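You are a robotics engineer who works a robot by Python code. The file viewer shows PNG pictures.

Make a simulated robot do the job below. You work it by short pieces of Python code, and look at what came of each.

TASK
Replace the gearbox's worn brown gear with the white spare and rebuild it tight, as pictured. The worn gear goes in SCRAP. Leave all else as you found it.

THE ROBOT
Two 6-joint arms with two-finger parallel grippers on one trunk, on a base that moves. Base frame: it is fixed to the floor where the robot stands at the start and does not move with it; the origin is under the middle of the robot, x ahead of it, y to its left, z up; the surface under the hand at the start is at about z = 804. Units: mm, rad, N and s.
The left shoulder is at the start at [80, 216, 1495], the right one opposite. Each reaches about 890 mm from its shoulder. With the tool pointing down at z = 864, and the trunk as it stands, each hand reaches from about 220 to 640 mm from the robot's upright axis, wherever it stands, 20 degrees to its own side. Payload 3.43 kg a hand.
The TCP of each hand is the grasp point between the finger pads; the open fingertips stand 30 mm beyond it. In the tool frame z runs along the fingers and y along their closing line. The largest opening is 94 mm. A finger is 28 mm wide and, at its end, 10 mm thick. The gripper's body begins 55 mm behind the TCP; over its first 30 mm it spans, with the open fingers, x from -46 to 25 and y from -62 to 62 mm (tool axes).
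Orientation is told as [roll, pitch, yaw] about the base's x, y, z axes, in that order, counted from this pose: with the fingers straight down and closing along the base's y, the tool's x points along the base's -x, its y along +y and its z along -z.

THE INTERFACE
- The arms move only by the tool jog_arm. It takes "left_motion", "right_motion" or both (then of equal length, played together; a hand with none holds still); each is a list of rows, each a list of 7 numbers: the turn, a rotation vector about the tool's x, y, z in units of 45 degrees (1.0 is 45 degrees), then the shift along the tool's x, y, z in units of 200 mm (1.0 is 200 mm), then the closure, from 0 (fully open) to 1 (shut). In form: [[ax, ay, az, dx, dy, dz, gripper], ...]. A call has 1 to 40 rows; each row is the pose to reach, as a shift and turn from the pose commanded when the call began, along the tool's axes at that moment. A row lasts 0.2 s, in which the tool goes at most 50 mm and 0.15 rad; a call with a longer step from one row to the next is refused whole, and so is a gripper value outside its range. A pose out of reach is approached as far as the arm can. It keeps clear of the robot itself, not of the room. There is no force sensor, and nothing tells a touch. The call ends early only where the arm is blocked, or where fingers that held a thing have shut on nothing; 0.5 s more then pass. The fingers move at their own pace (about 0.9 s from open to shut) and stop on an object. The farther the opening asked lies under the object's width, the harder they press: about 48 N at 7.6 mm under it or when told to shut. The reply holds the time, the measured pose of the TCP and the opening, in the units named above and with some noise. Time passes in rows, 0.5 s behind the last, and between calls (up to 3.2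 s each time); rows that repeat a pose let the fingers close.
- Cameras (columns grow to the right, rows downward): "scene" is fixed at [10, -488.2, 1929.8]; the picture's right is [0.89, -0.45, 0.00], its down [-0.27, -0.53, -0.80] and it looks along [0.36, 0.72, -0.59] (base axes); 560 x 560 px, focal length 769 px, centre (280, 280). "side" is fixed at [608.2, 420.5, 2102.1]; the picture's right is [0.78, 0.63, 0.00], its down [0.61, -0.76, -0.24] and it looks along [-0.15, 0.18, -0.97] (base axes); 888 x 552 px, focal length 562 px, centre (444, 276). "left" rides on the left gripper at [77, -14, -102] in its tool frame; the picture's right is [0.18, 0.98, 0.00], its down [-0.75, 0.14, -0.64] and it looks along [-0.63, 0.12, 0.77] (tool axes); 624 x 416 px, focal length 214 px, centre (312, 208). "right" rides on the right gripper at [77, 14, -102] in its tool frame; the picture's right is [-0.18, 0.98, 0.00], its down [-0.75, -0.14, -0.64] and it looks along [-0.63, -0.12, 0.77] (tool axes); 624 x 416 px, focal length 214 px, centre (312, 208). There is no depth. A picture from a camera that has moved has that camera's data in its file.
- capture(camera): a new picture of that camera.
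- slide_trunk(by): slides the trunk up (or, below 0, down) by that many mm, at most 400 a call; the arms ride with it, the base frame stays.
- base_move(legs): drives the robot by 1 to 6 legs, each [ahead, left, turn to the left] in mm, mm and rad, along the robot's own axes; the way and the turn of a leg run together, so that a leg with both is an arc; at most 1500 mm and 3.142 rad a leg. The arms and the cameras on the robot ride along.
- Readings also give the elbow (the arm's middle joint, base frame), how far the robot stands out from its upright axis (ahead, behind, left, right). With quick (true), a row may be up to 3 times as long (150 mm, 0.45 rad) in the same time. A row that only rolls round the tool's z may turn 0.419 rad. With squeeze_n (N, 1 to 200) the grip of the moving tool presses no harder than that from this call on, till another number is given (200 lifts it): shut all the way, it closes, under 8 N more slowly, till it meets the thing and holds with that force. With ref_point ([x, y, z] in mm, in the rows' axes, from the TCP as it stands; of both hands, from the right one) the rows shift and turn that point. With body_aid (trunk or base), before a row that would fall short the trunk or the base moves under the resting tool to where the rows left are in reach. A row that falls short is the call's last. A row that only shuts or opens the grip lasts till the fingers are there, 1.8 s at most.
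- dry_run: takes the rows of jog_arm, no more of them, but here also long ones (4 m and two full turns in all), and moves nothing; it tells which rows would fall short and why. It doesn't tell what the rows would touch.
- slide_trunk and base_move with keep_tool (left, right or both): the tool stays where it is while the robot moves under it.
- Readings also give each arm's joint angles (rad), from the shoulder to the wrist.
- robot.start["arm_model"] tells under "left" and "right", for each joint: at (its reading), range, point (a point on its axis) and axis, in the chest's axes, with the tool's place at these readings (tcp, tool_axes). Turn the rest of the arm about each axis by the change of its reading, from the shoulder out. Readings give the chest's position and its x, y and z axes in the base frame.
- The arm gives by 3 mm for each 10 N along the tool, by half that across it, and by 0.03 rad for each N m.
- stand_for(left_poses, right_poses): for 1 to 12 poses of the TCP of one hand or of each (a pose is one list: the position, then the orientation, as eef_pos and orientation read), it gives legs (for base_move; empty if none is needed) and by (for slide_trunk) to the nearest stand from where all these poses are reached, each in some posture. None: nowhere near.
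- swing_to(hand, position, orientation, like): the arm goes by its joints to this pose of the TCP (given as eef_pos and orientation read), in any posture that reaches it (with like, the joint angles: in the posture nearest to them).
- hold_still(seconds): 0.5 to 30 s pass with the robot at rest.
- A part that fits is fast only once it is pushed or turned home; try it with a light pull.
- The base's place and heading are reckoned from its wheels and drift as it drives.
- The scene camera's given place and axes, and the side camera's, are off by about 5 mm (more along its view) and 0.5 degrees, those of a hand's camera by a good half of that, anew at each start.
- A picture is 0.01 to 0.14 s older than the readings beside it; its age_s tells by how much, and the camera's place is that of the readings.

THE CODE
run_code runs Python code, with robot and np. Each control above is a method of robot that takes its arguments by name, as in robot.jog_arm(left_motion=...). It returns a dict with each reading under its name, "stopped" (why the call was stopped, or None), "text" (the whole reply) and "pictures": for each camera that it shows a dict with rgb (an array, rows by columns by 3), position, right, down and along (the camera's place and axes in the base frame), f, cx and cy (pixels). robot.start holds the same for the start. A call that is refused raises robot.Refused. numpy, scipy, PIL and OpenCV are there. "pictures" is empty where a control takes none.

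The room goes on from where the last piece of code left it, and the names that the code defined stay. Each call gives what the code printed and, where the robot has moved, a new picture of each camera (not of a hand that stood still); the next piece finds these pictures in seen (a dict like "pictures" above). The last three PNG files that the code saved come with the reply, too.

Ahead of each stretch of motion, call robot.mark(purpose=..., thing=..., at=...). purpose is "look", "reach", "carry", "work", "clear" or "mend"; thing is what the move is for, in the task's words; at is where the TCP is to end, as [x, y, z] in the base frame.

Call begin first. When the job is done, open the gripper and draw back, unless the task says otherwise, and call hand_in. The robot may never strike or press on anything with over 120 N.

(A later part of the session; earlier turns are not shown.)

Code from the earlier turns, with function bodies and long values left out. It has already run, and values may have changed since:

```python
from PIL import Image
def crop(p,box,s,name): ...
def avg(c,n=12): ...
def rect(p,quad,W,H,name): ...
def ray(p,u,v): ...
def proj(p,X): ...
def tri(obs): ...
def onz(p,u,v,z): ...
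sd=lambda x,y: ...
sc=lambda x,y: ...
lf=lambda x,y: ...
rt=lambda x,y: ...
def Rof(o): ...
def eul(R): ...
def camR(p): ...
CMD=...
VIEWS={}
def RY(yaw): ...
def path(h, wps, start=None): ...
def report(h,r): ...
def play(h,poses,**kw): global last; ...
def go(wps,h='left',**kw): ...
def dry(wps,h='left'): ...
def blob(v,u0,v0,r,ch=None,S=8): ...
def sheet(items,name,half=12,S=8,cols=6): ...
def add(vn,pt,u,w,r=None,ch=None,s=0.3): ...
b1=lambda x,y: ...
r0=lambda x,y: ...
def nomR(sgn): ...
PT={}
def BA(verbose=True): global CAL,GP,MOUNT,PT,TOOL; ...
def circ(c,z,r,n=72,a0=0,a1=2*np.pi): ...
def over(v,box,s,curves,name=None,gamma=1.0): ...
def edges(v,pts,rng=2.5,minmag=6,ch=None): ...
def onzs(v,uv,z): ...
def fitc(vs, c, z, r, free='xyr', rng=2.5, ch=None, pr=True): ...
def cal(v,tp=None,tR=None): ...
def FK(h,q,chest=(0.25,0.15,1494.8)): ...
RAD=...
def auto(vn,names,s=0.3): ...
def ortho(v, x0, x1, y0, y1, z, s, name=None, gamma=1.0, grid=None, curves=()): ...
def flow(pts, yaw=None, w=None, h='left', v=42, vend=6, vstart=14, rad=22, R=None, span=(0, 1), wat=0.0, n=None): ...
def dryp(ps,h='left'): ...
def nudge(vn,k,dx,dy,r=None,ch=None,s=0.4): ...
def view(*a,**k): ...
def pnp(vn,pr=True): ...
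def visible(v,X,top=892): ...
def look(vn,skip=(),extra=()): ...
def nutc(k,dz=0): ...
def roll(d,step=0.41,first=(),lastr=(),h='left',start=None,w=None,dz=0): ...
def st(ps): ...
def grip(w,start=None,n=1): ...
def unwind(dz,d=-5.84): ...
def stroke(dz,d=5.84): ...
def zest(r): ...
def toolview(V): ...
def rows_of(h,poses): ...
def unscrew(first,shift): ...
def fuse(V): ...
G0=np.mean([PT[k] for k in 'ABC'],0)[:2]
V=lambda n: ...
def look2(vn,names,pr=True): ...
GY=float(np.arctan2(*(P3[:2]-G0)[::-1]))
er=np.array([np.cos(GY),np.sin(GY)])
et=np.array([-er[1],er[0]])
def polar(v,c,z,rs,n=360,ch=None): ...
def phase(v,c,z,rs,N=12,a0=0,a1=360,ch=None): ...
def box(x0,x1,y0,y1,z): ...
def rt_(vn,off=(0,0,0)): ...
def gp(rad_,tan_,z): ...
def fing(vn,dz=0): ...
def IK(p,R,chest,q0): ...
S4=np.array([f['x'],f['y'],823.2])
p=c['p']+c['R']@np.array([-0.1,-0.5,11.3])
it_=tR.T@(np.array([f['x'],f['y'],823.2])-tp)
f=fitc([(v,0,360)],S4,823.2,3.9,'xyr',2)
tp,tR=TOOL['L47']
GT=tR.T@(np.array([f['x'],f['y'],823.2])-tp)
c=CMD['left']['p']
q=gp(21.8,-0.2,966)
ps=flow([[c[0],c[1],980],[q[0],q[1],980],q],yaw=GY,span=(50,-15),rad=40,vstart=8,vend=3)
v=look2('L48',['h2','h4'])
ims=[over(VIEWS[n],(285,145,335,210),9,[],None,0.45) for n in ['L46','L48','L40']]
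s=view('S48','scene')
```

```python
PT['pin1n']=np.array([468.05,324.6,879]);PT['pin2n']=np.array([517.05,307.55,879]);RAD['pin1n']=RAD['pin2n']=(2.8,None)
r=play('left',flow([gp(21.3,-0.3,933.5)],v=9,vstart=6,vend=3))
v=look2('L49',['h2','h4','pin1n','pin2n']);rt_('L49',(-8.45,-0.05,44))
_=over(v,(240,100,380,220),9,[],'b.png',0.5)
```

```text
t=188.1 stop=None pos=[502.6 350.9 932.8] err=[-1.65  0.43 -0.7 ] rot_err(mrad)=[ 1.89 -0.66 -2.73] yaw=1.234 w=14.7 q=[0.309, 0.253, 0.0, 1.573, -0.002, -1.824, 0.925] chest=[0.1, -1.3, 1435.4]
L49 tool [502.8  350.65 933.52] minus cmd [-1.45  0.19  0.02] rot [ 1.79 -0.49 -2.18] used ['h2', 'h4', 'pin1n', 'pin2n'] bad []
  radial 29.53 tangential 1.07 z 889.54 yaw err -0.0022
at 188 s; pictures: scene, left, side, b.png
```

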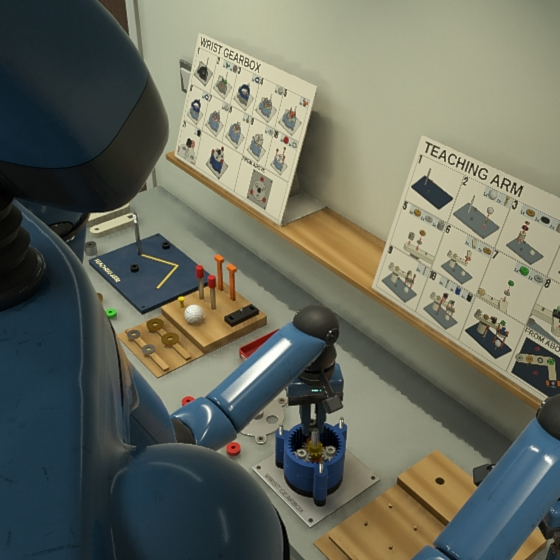

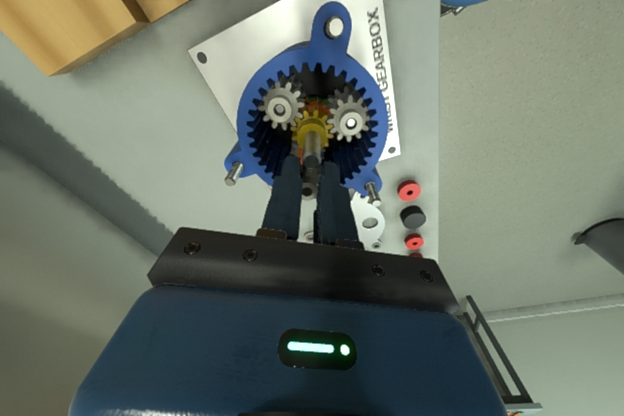

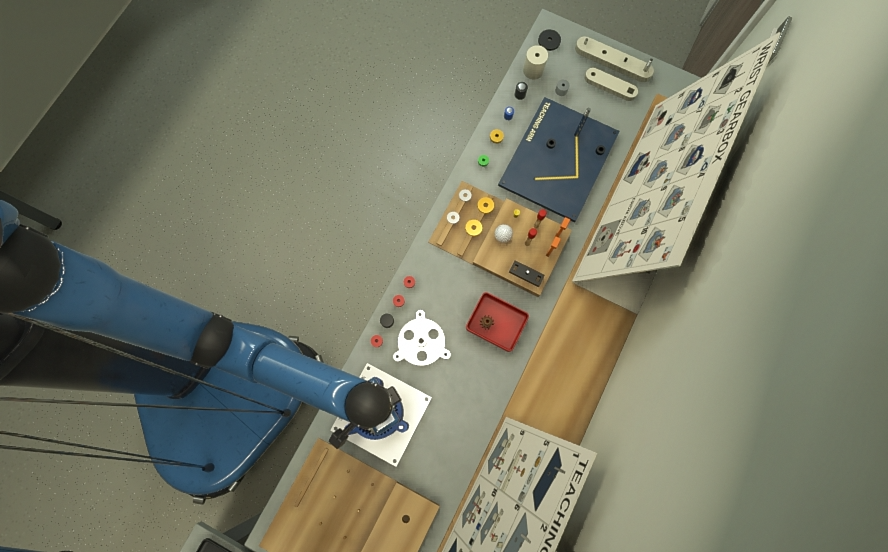

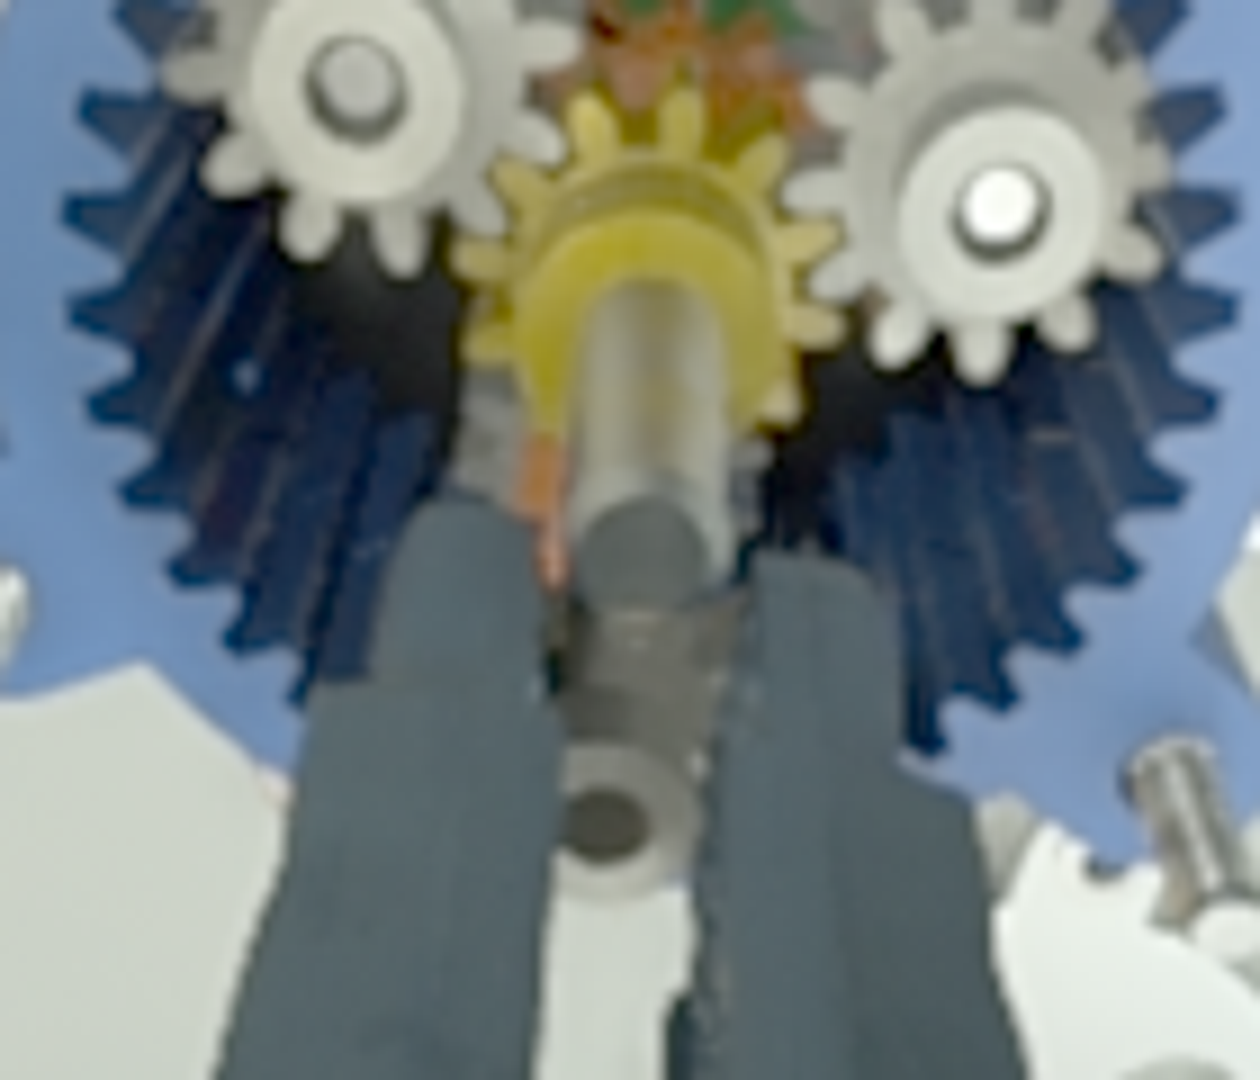

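```python
r=go([dict(p=gp(21.5,-1.4,931),n=2)])
v=look2('L50',['h2','h4','pin1n','pin2n']);rt_('L50',(-8.45,-0.05,44))
```

```text
t=189.0 stop=None pos=[504.8 349.7 930.2] err=[-0.55 -0.6  -0.8 ] rot_err(mrad)=[ 3.78 -1.32 -2.73] yaw=1.234 w=14.7 q=[0.307, 0.255, 0.0, 1.559, -0.002, -1.812, 0.929] chest=[0.1, -1.3, 1435.4]
L50 tool [504.32 350.37 930.18] minus cmd [-1.03  0.08 -0.82] rot [ 2.4  -2.27 -1.91] used ['h2', 'h4', 'pin1n', 'pin2n'] bad []
  radial 29.82 tangential -0.52 z 886.21 yaw err -0.0019
at 189 s; pictures: scene, left, side
```

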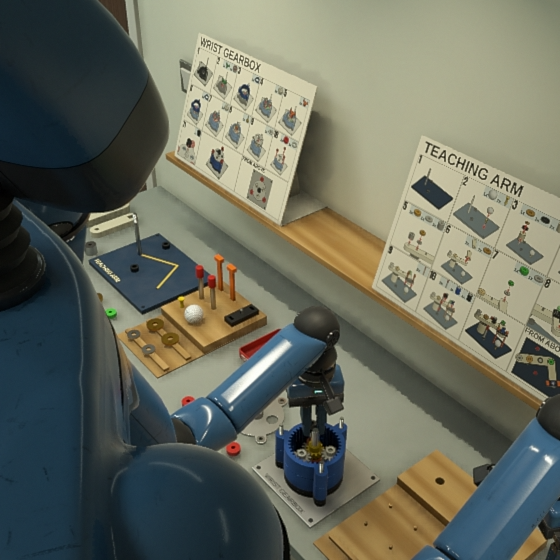

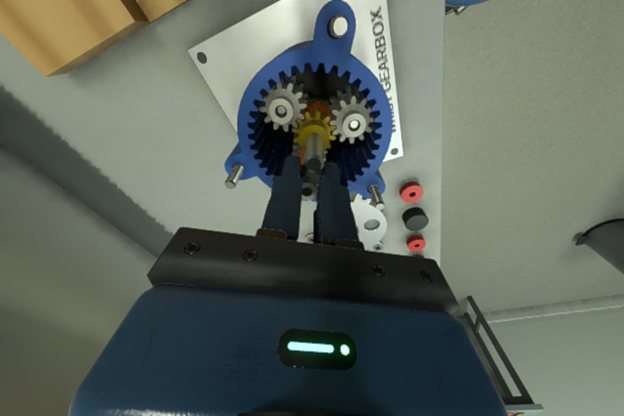

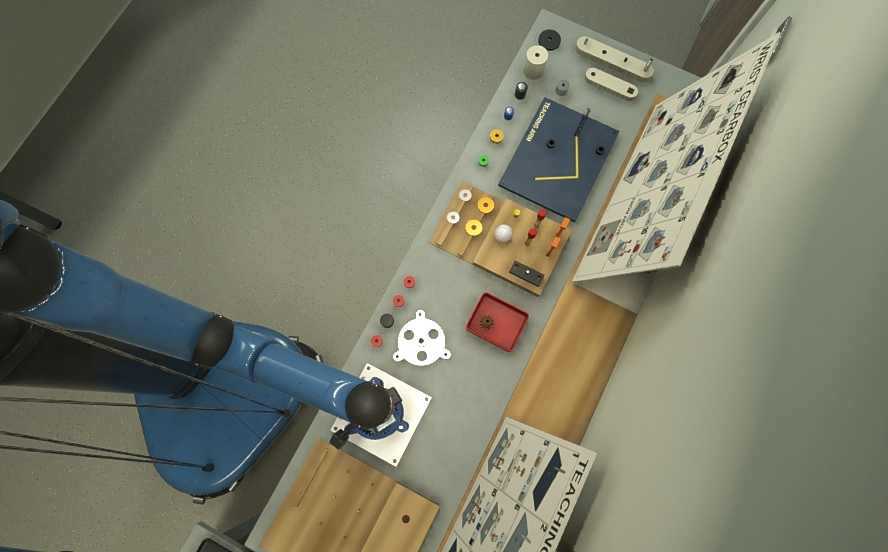

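```python
robot.mark(purpose='work',thing='white spare gear',at=list(gp(21.5,-0.4,904)))
for i,z in enumerate([925,919]):
    r=go([dict(p=gp(21.5,-1.15,z),v=1.5)])
    n='L5%d'%(i+1);v=look2(n,['h4','pin1n','pin2n']);rt_(n,(-8.45,-0.05,44));fitc([(toolview(VIEWS[n]),0,360)],[8.4,0],-23.2,3.9,'xyr',2)
    if TOOL[n][0][2]-z>1.6 or r['stopped']: print('lags');break
_=over(v,(240,100,380,220),9,[],'b.png',0.5)
```

```text
t=190.3 stop=None pos=[503.6 350.6 923.9] err=[-1.52  0.22 -1.1 ] rot_err(mrad)=[ 3.78 -1.32 -2.73] yaw=1.234 w=14.7 q=[0.307, 0.253, 0.0, 1.541, -0.002, -1.794, 0.927] chest=[0.1, -1.4, 1435.4]
L51 tool [504.33 350.34 923.87] minus cmd [-0.79 -0.04 -1.13] rot [ 2.99 -1.4  -2.37] used ['h4', 'pin1n'] bad ['pin2n']
  radial 29.80 tangential -0.50 z 879.90 yaw err -0.0024
{'x': 8.47, 'y': 0.04, 'z': -23.2, 'r': 3.92} n 90 mad px 0.12
t=191.3 stop=None pos=[503.4 350.2 917.7] err=[-1.72 -0.18 -1.3 ] rot_err(mrad)=[ 3.45 -2.26 -2.74] yaw=1.234 w=14.7 q=[0.307, 0.25, 0.0, 1.531, -0.002, -1.777, 0.927] chest=[0.2, -1.4, 1435.4]
L52 tool [503.98 350.52 918.29] minus cmd [-1.14  0.15 -0.71] rot [ 2.69 -1.87 -2.41] used ['h4', 'pin1n', 'pin2n'] bad []
  radial 29.85 tangential -0.14 z 874.32 yaw err -0.0024
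{'x': 8.48, 'y': 0.01, 'z': -23.2, 'r': 3.94} n 90 mad px 0.11
at 191 s; pictures: scene, left, side, b.png
```

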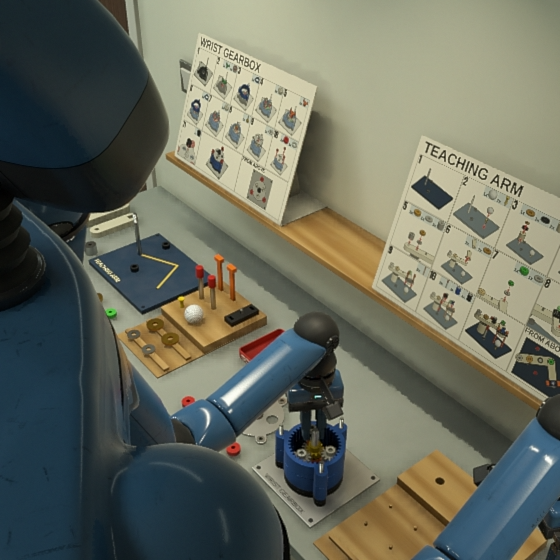

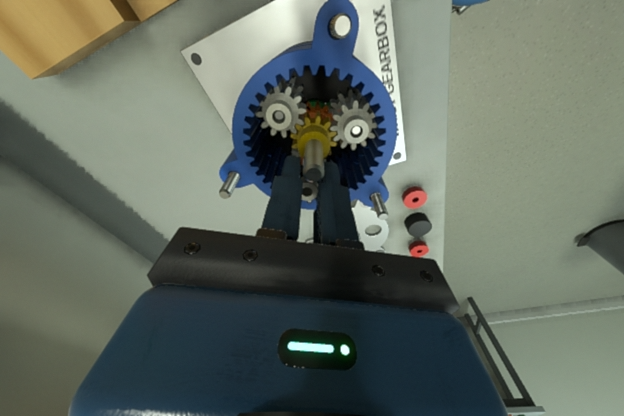

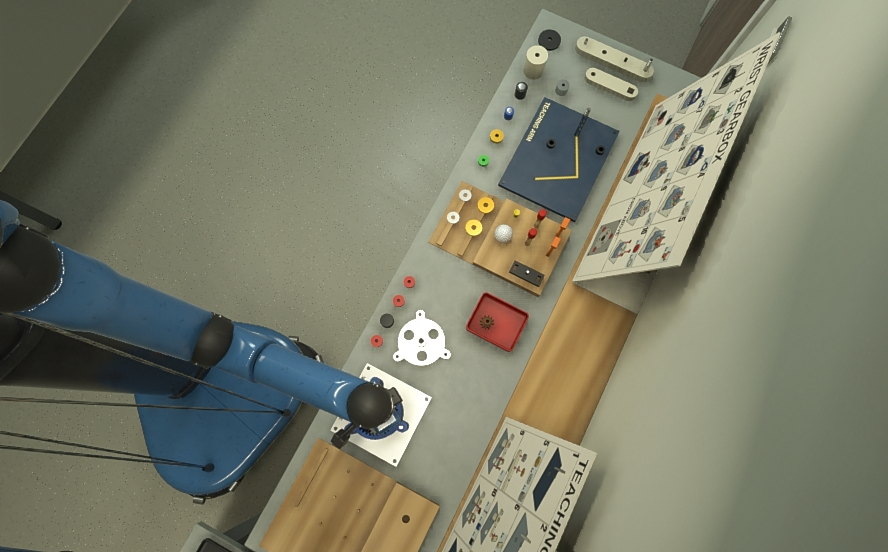

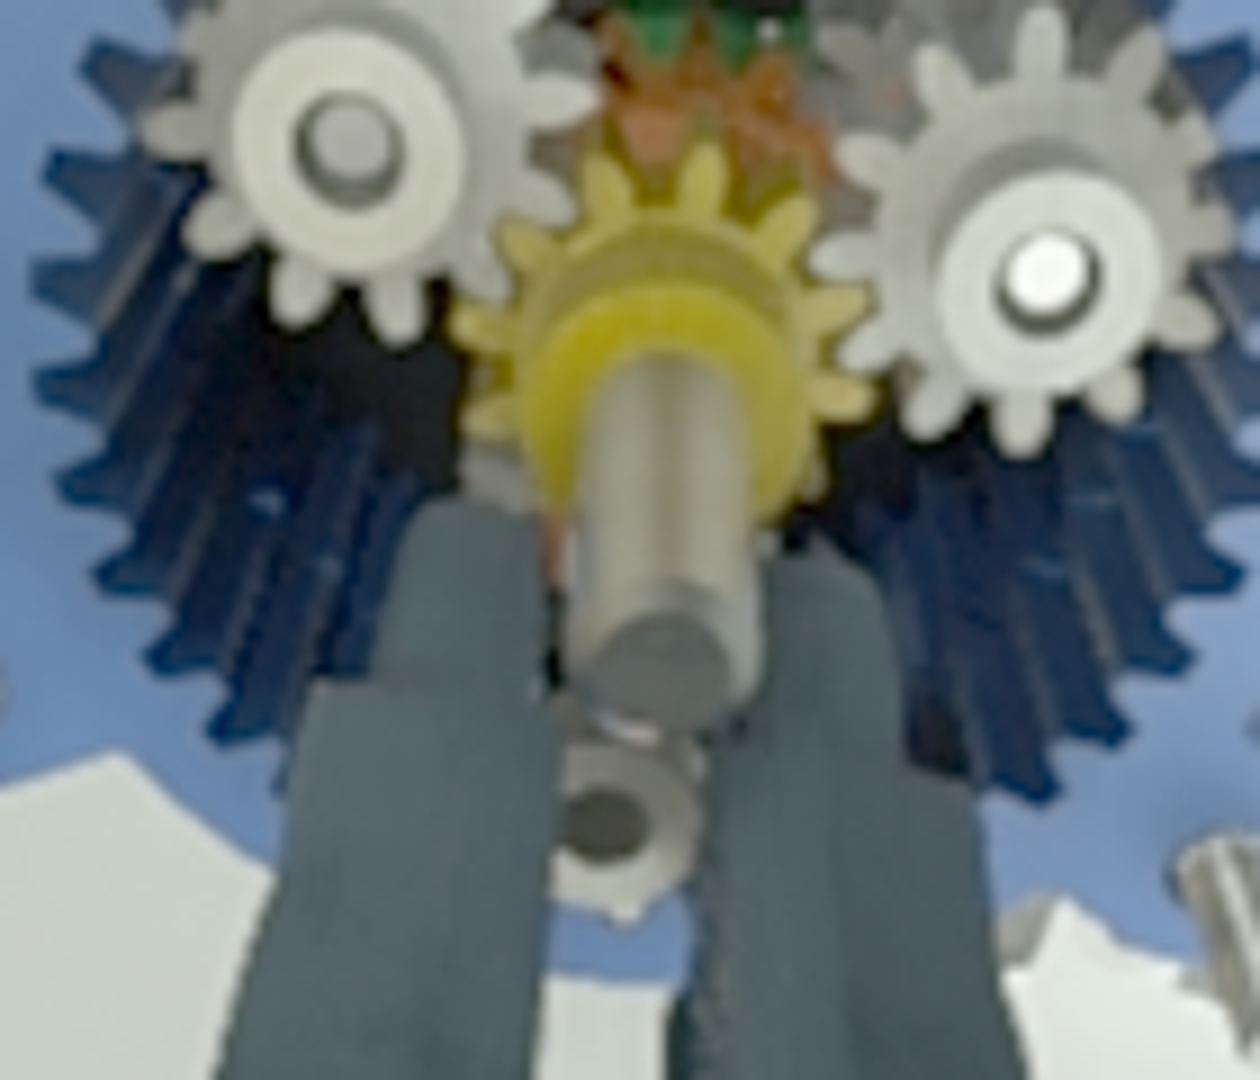

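```python
for i,z in enumerate([911.5,903]):
    r=go([dict(p=gp(21.8,-1.15,z),v=1.5)])
    n='L5%d'%(i+3);v=look2(n,['h4','pin1n','pin2n']);rt_(n,(-8.45,-0.05,44));print(zest(r))
    if TOOL[n][0][2]-z>0.8 or r['stopped']: print('lags');break
_=over(v,(240,100,380,220),9,[],'b.png',0.5)
```

```text
t=192.7 stop=None pos=[505.  351.5 916. ] err=[-0.21  0.84  4.5 ] rot_err(mrad)=[ 0.57 -4.44 -1.74] yaw=1.235 w=14.7 q=[0.309, 0.253, 0.0, 1.515, 0.0, -1.766, 0.925] chest=[0.2, -1.3, 1435.5]
L53 tool [503.75 350.79 915.95] minus cmd [-1.47  0.13  4.45] rot [-0.76 -3.84 -2.54] used ['h4', 'pin1n'] bad ['pin2n']
  radial 29.92 tangential 0.04 z 871.95 yaw err -0.0025
915.653331269233
lags
at 193 s; pictures: scene, side, b.png
```

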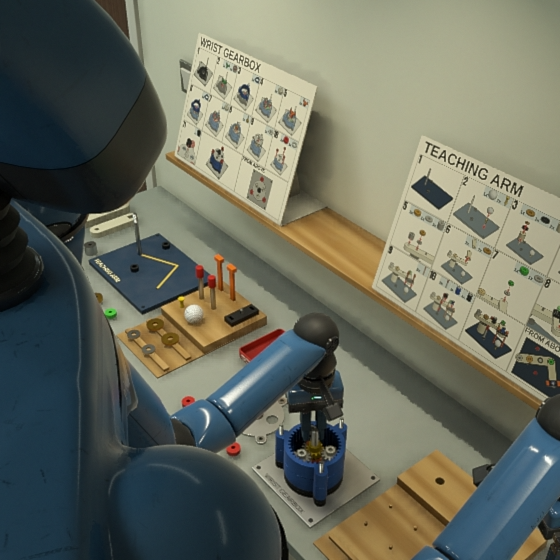

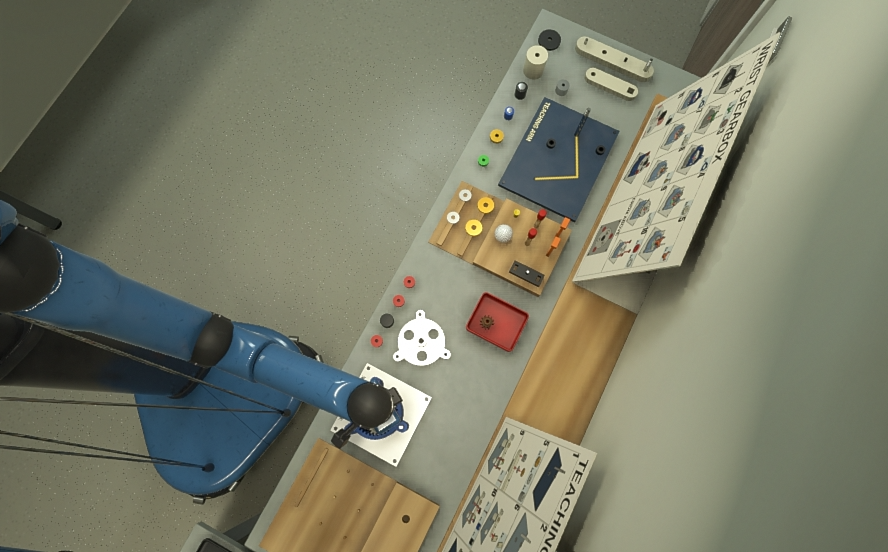

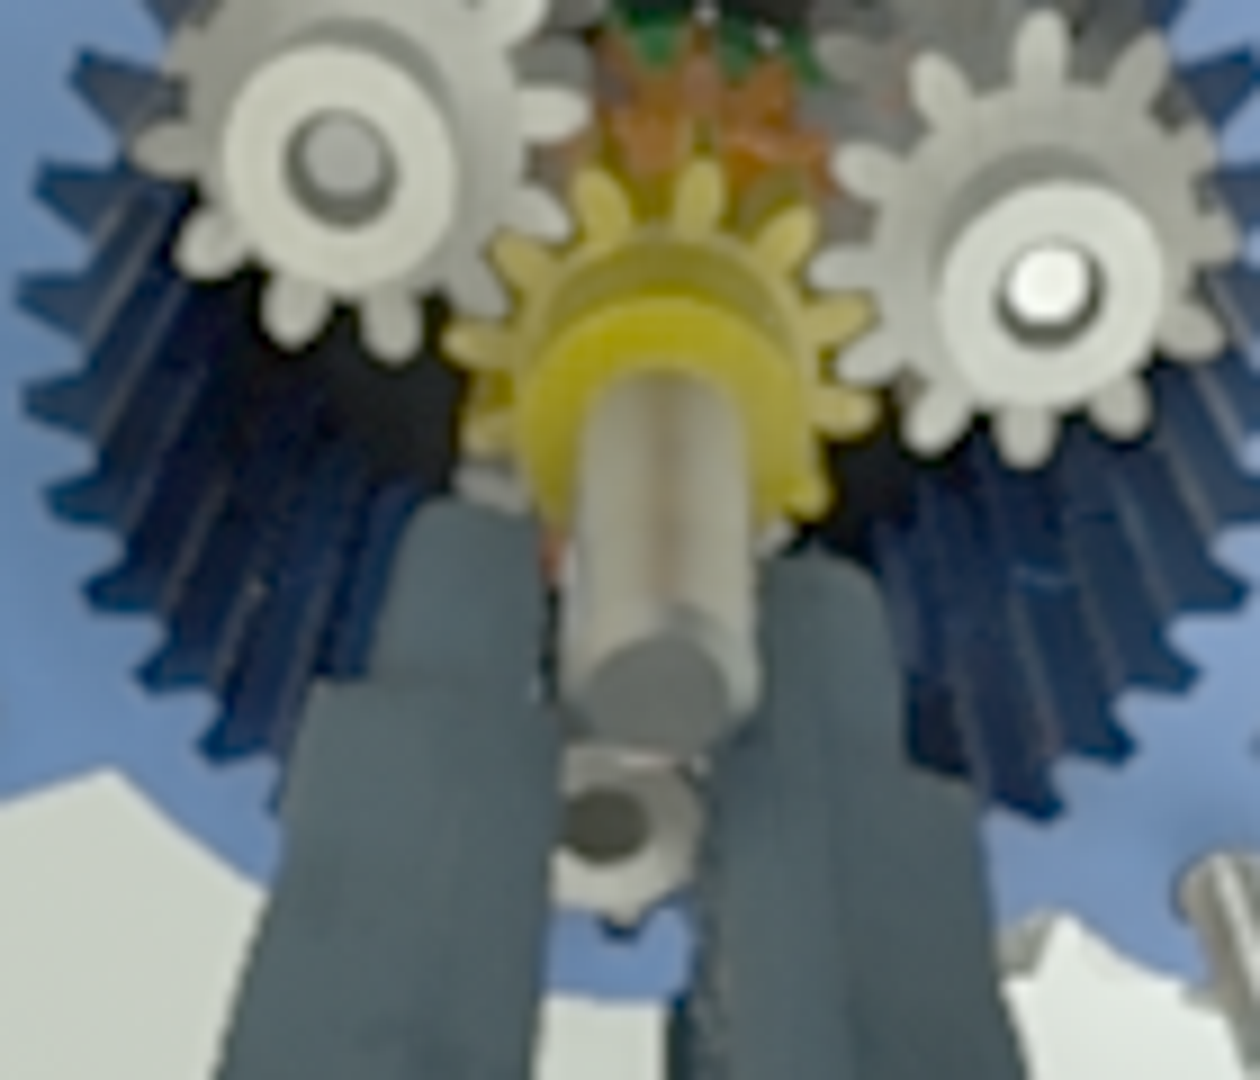

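```python
for n,cx,zz in [('L48',8.48,-44.2),('L40',6.6,-44.45),('L41',6.6,-44.45),('L46',7.63,-44.2)]:
    tv=toolview(VIEWS[n]);cy=-0.33 if n=='L46' else 0.03
    ch={'L48':[1,0,0],'L40':[1,0,-1],'L41':[-1,0,0],'L46':[0,0,1]}[n]
    print(n,[phase(tv,[cx,cy],zz+dz,[rr_],a0=150,a1=210,ch=ch) for rr_,dz in ((15.5,0),(17,3),(17,6))])
for n in ['L36','L37','L38','L39','L48','L50','L52','L53']:
    v=CAL[n];f=fitc([(v,190,310)],G0,883.3,10.8,'xy',2,pr=False);d=np.array([f['x'],f['y']])-PT['pin3'][:2]
    print(n,'sun radial %.2f tang %.2f'%(d@er+30,d@et),[phase(v,[f['x'],f['y']],872,[15,16],a0=a,a1=b,ch=[.5,.5,-1]) for a,b in ((147,357),(147,207),(222,282),(297,357))])
_=ortho(CAL['L53'],450,545,285,380,872,12,'a.png',0.5,curves=[circ(G0,872,17.3,13,np.deg2rad(12),np.deg2rad(372)),circ(PT['pin3'],872,17.3,13,np.deg2rad(26.3),np.deg2rad(386.3))])
```

```text
L48 [(16.92, 20.17), (17.66, 18.09), (18.1, 16.17)]
L40 [(15.49, 8.27), (15.99, 10.47), (16.6, 11.86)]
L41 [(15.41, 21.93), (15.99, 17.69), (16.68, 21.17)]
L46 [(16.54, 4.89), (16.87, 4.51), (17.79, 4.76)]
L36 sun radial 0.08 tang 0.16 [(11.46, 10.79), (11.65, 11.17), (11.66, 11.13), (11.35, 9.48)]
L37 sun radial 0.22 tang 0.06 [(11.61, 12.59), (12.18, 11.85), (11.65, 12.59), (11.18, 11.48)]
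L38 sun radial 0.19 tang -0.50 [(11.04, 12.63), (11.61, 12.02), (11.07, 13.31), (10.75, 11.16)]
L39 sun radial -0.10 tang -0.53 [(10.91, 11.61), (10.55, 11.45), (11.43, 11.19), (11.45, 10.76)]
L48 sun radial -0.30 tang -0.90 [(10.11, 8.33), (10.11, 12.01), (8.89, 2.65), (10.86, 9.1)]
L50 sun radial -0.20 tang -0.83 [(10.49, 11.12), (10.21, 14.4), (10.71, 7.32), (11.08, 9.6)]
L52 sun radial -0.07 tang -0.61 [(10.4, 12.05), (10.78, 13.34), (10.85, 9.36), (9.94, 12.44)]
L53 sun radial 0.33 tang -0.48 [(11.11, 11.73), (11.23, 13.49), (11.6, 8.83), (10.8, 10.96)]
at 193 s; pictures: a.png
```

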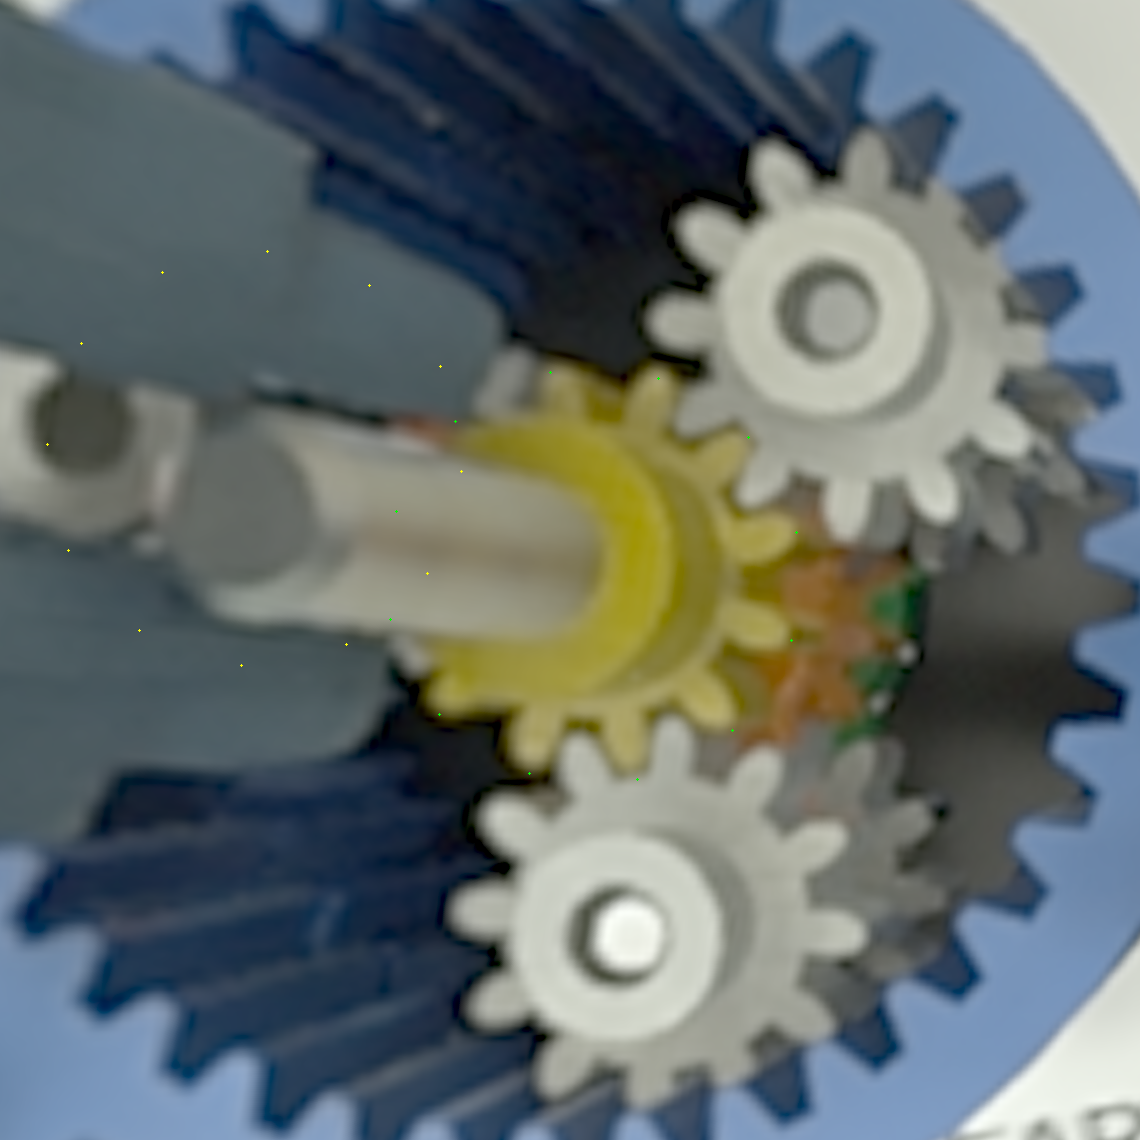

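```python
def gpose(dyaw_deg,rad_,tan_,z):
    R=RY(GY+np.deg2rad(dyaw_deg));c=gp(rad_+8.45,tan_,z)
    return dict(p=c-R@np.array([-8.45,0,0]),R=R)
r=go([dict(gpose(0,22.0,-1.15,915.5)),dict(gpose(-1.5,22.0,-1.15,915),n=2),dict(gpose(-2.5,22.0,-1.15,913.5),n=2)])
n='L55';v=look2(n,['h4','pin1n']);rt_(n,(-8.45,-0.05,44));print(zest(r))
_=over(v,(240,100,380,220),9,[],'b.png',0.5)
```

```text
t=194.0 stop=None pos=[505.  351.8 916. ] err=[0.07 0.82 2.5 ] rot_err(mrad)=[-2.79  1.1   3.9 ] yaw=1.197 w=14.7 q=[0.311, 0.255, 0.0, 1.513, 0.003, -1.77, 0.887] chest=[-0.2, -0.9, 1435.2]
L55 tool [504.86 350.79 916.32] minus cmd [-0.08 -0.19  2.82] rot [-3.08 -0.01  4.78] used ['h4', 'pin1n'] bad []
  radial 30.12 tangential -1.19 z 872.30 yaw err -0.0389
915.8047919356646
at 194 s; pictures: scene, side, b.png
```

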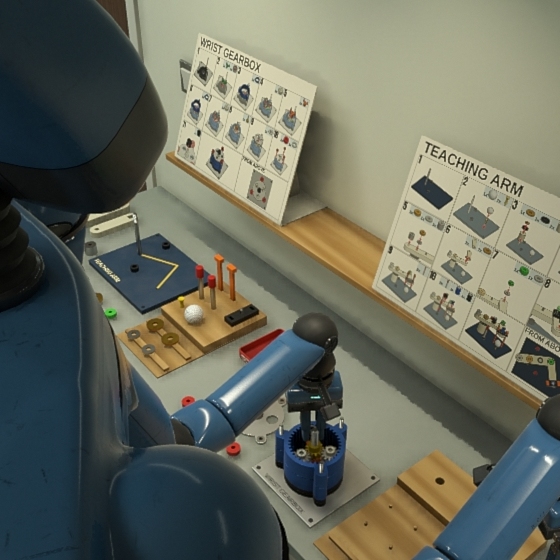

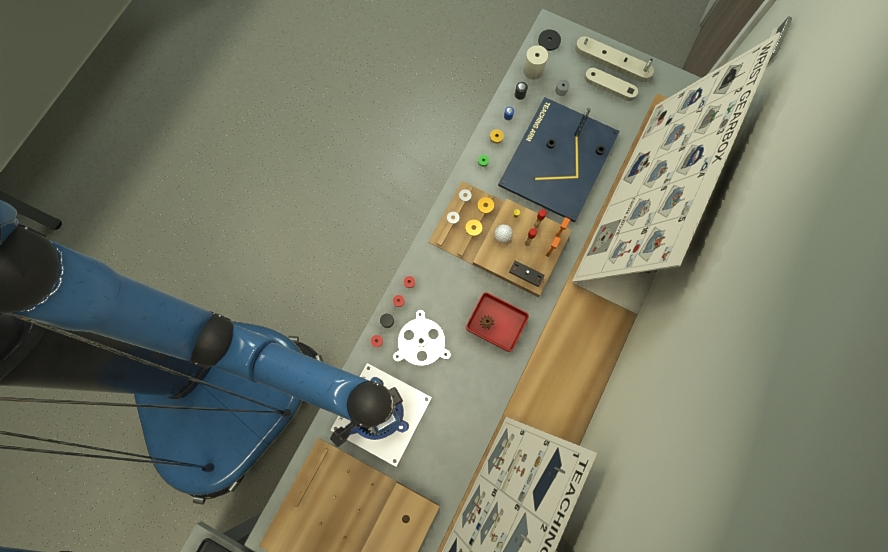

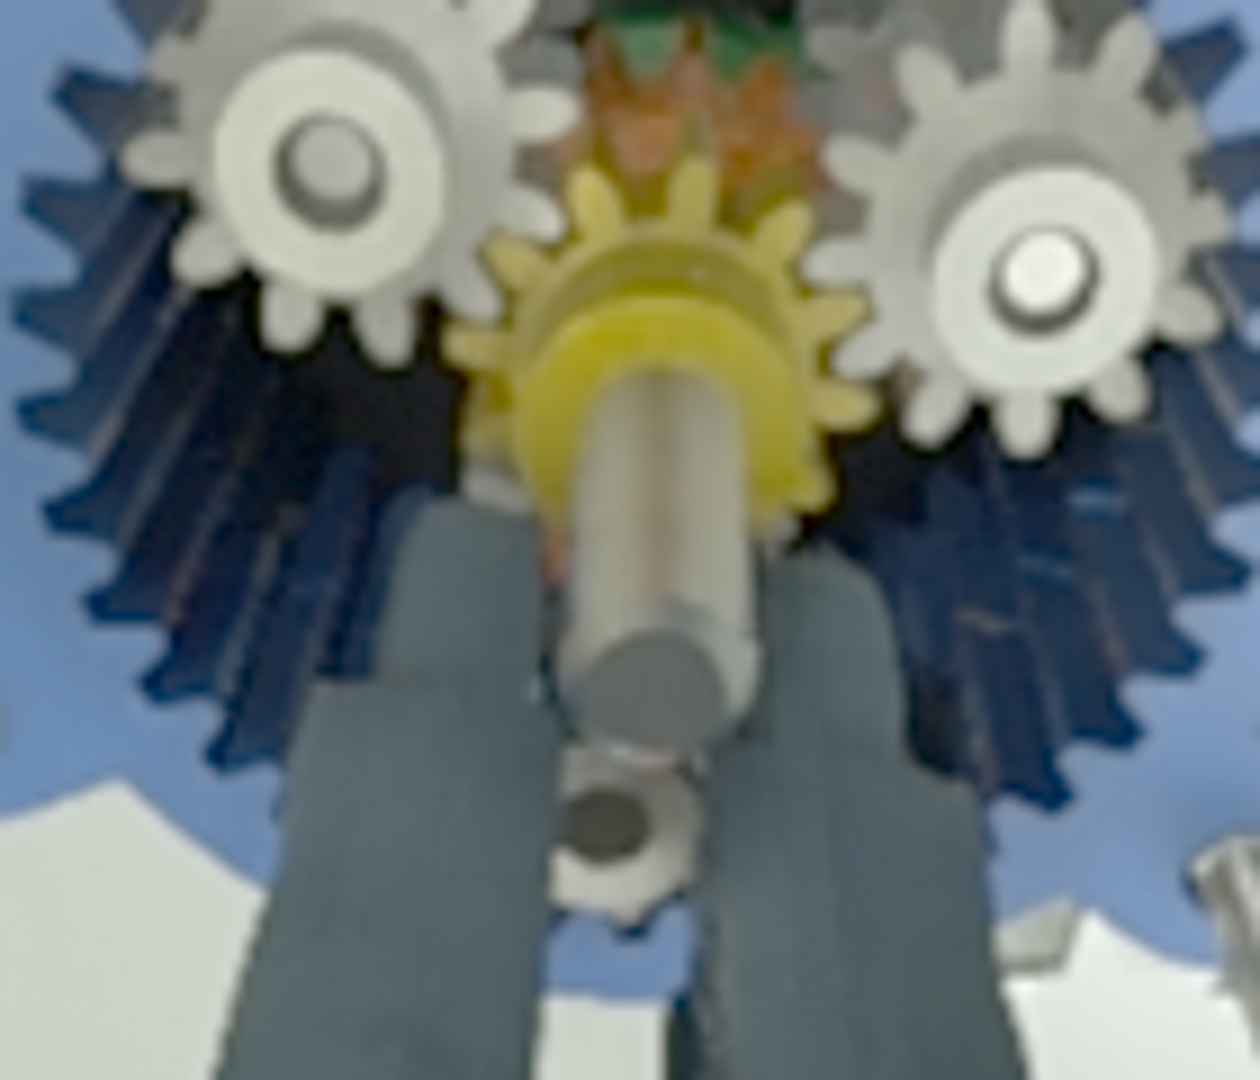

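```python
ims=[]
for n in ['L36','L37','L38','L55']:
    v=CAL[n]
    f=fitc([(v,200,300)],G0,872,10.8,'xy',2);c_=[f['x'],f['y']]
    g=fitc([(v,200,300)],c_,883.5,10.8,'z',2)
    g2=fitc([(v,130,380)],c_,g['z'],10.8,'xyr',1.5)
    u=proj(v,[*G0,880]).astype(int)
    ims.append(over(v,(u[0]-30,u[1]-30,u[0]+30,u[1]+30),10,[circ(c_,872,10.8,20,3.3,5.4),circ([g2['x'],g2['y']],g['z'],g2['r'],40)],None,0.7))
Image.fromarray(np.vstack([np.hstack(ims[:2]),np.hstack(ims[2:])])).save('a.png')
s=cal(VIEWS['S42']);_=over(s,(298,425,332,465),28,[circ(G0,872,11,30),circ(G0,884,11,30),circ(G0,919.7,5,20)],'b.png',0.8)
```

```text
{'x': 496.95, 'y': 330.39, 'z': 872.0, 'r': 10.8} n 24 mad px 0.09
{'x': 496.95, 'y': 330.39, 'z': 883.71, 'r': 10.8} n 25 mad px 0.10
{'x': 497.04, 'y': 330.89, 'z': 883.71, 'r': 11.26} n 52 mad px 0.22
{'x': 496.91, 'y': 330.4, 'z': 872.0, 'r': 10.8} n 24 mad px 0.08
{'x': 496.91, 'y': 330.4, 'z': 884.08, 'r': 10.8} n 24 mad px 0.09
{'x': 496.96, 'y': 330.77, 'z': 884.08, 'r': 11.16} n 56 mad px 0.10
{'x': 497.42, 'y': 330.25, 'z': 872.0, 'r': 10.8} n 25 mad px 0.10
{'x': 497.42, 'y': 330.25, 'z': 883.92, 'r': 10.8} n 23 mad px 0.10
{'x': 497.46, 'y': 330.62, 'z': 883.92, 'r': 11.14} n 49 mad px 0.09
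{'x': 497.8, 'y': 330.61, 'z': 872.0, 'r': 10.8} n 24 mad px 0.08
{'x': 497.8, 'y': 330.61, 'z': 883.64, 'r': 10.8} n 25 mad px 0.09
{'x': 498.07, 'y': 330.9, 'z': 883.64, 'r': 11.14} n 51 mad px 0.10
at 194 s; pictures: a.png, b.png
```

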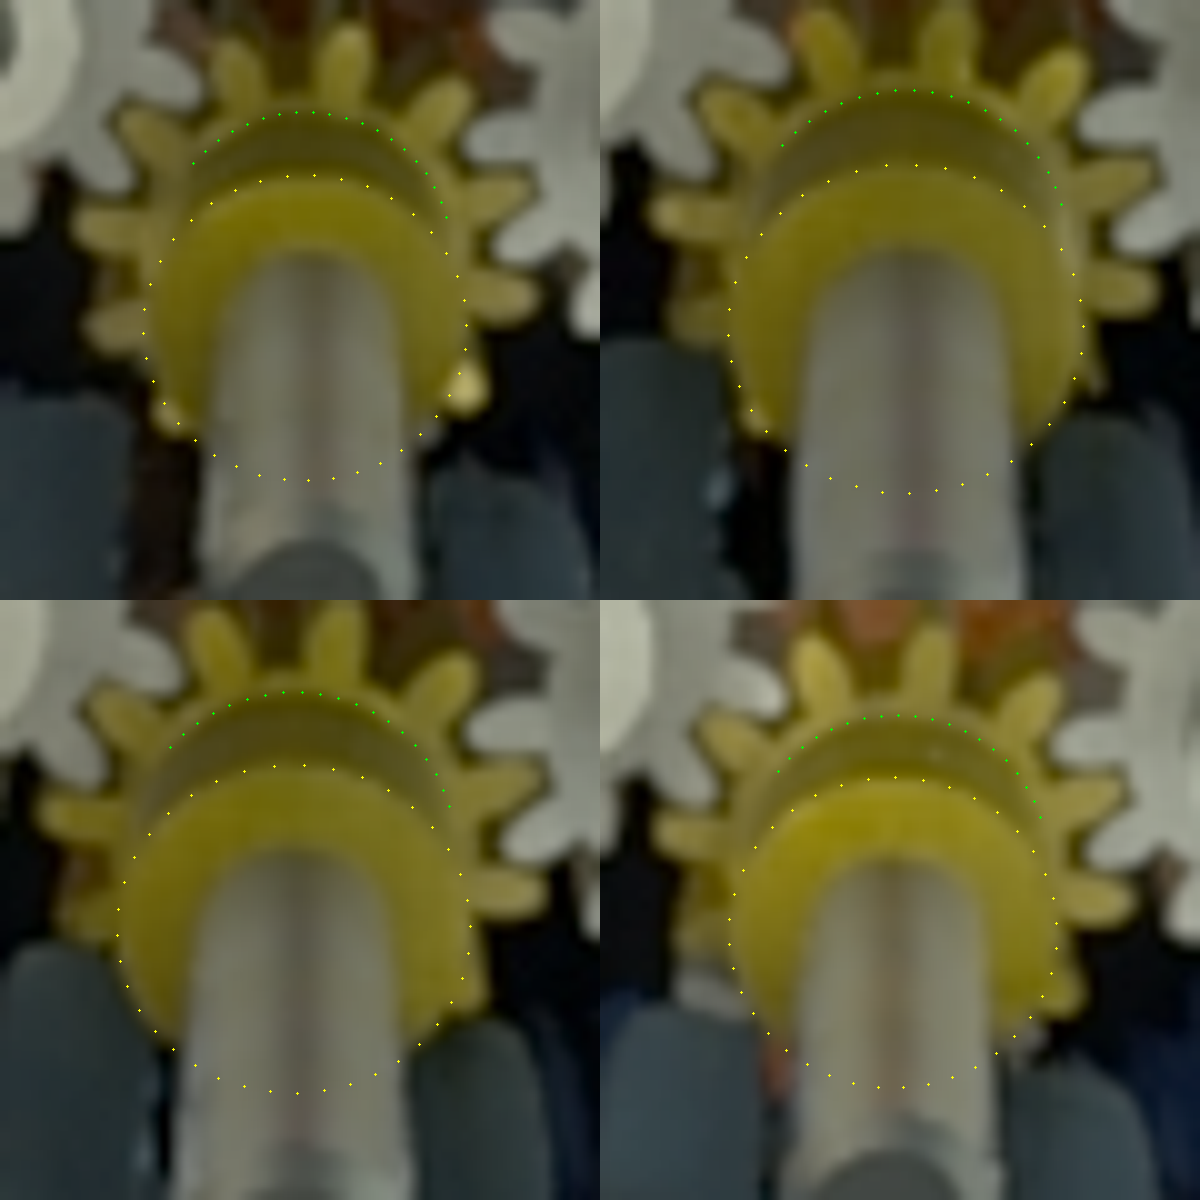

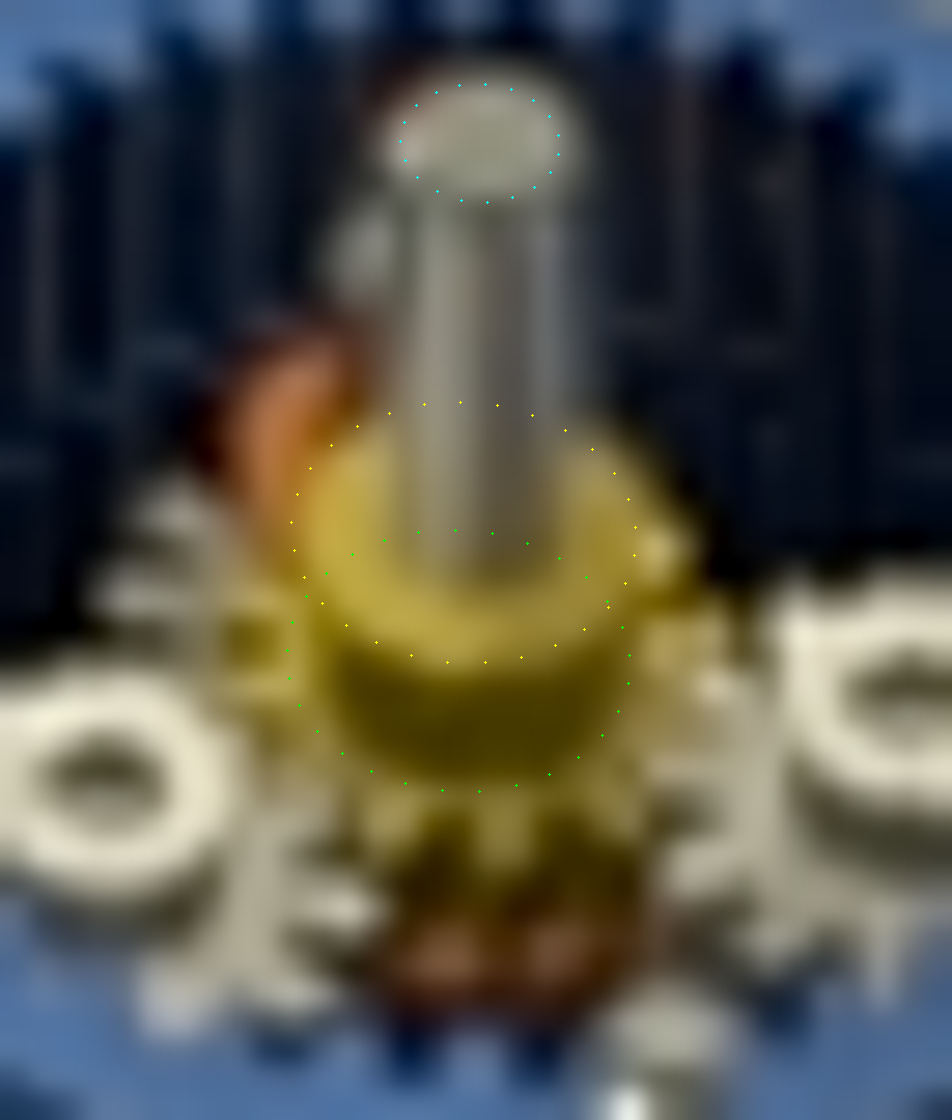

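```python
r=go([dict(gpose(-0.5,21.8,-0.7,917.3),n=2),dict(w=20)])
n='L56';v=look2(n,['h4','pin1n']);rt_(n,(-8.45,-0.05,44));print(zest(r))
_=over(v,(240,100,380,220),9,[circ(PT['pin3'],893,8,16),circ(PT['pin3'],881,8,16)],'b.png',0.5)
```

```text
t=195.1 stop=None pos=[503.2 351.2 917.6] err=[-1.52  0.37  0.3 ] rot_err(mrad)=[ 2.75 -4.17 -2.01] yaw=1.226 w=20.3 q=[0.307, 0.248, 0.0, 1.529, -0.002, -1.773, 0.916] chest=[0.1, -0.9, 1434.8]
L56 tool [503.3  350.28 917.47] minus cmd [-1.42 -0.56  0.17] rot [ 2.48 -3.31 -2.51] used ['h4', 'pin1n'] bad []
  radial 29.41 tangential 0.29 z 873.49 yaw err -0.0112
917.099591161058
at 195 s; pictures: scene, left, side, b.png
```

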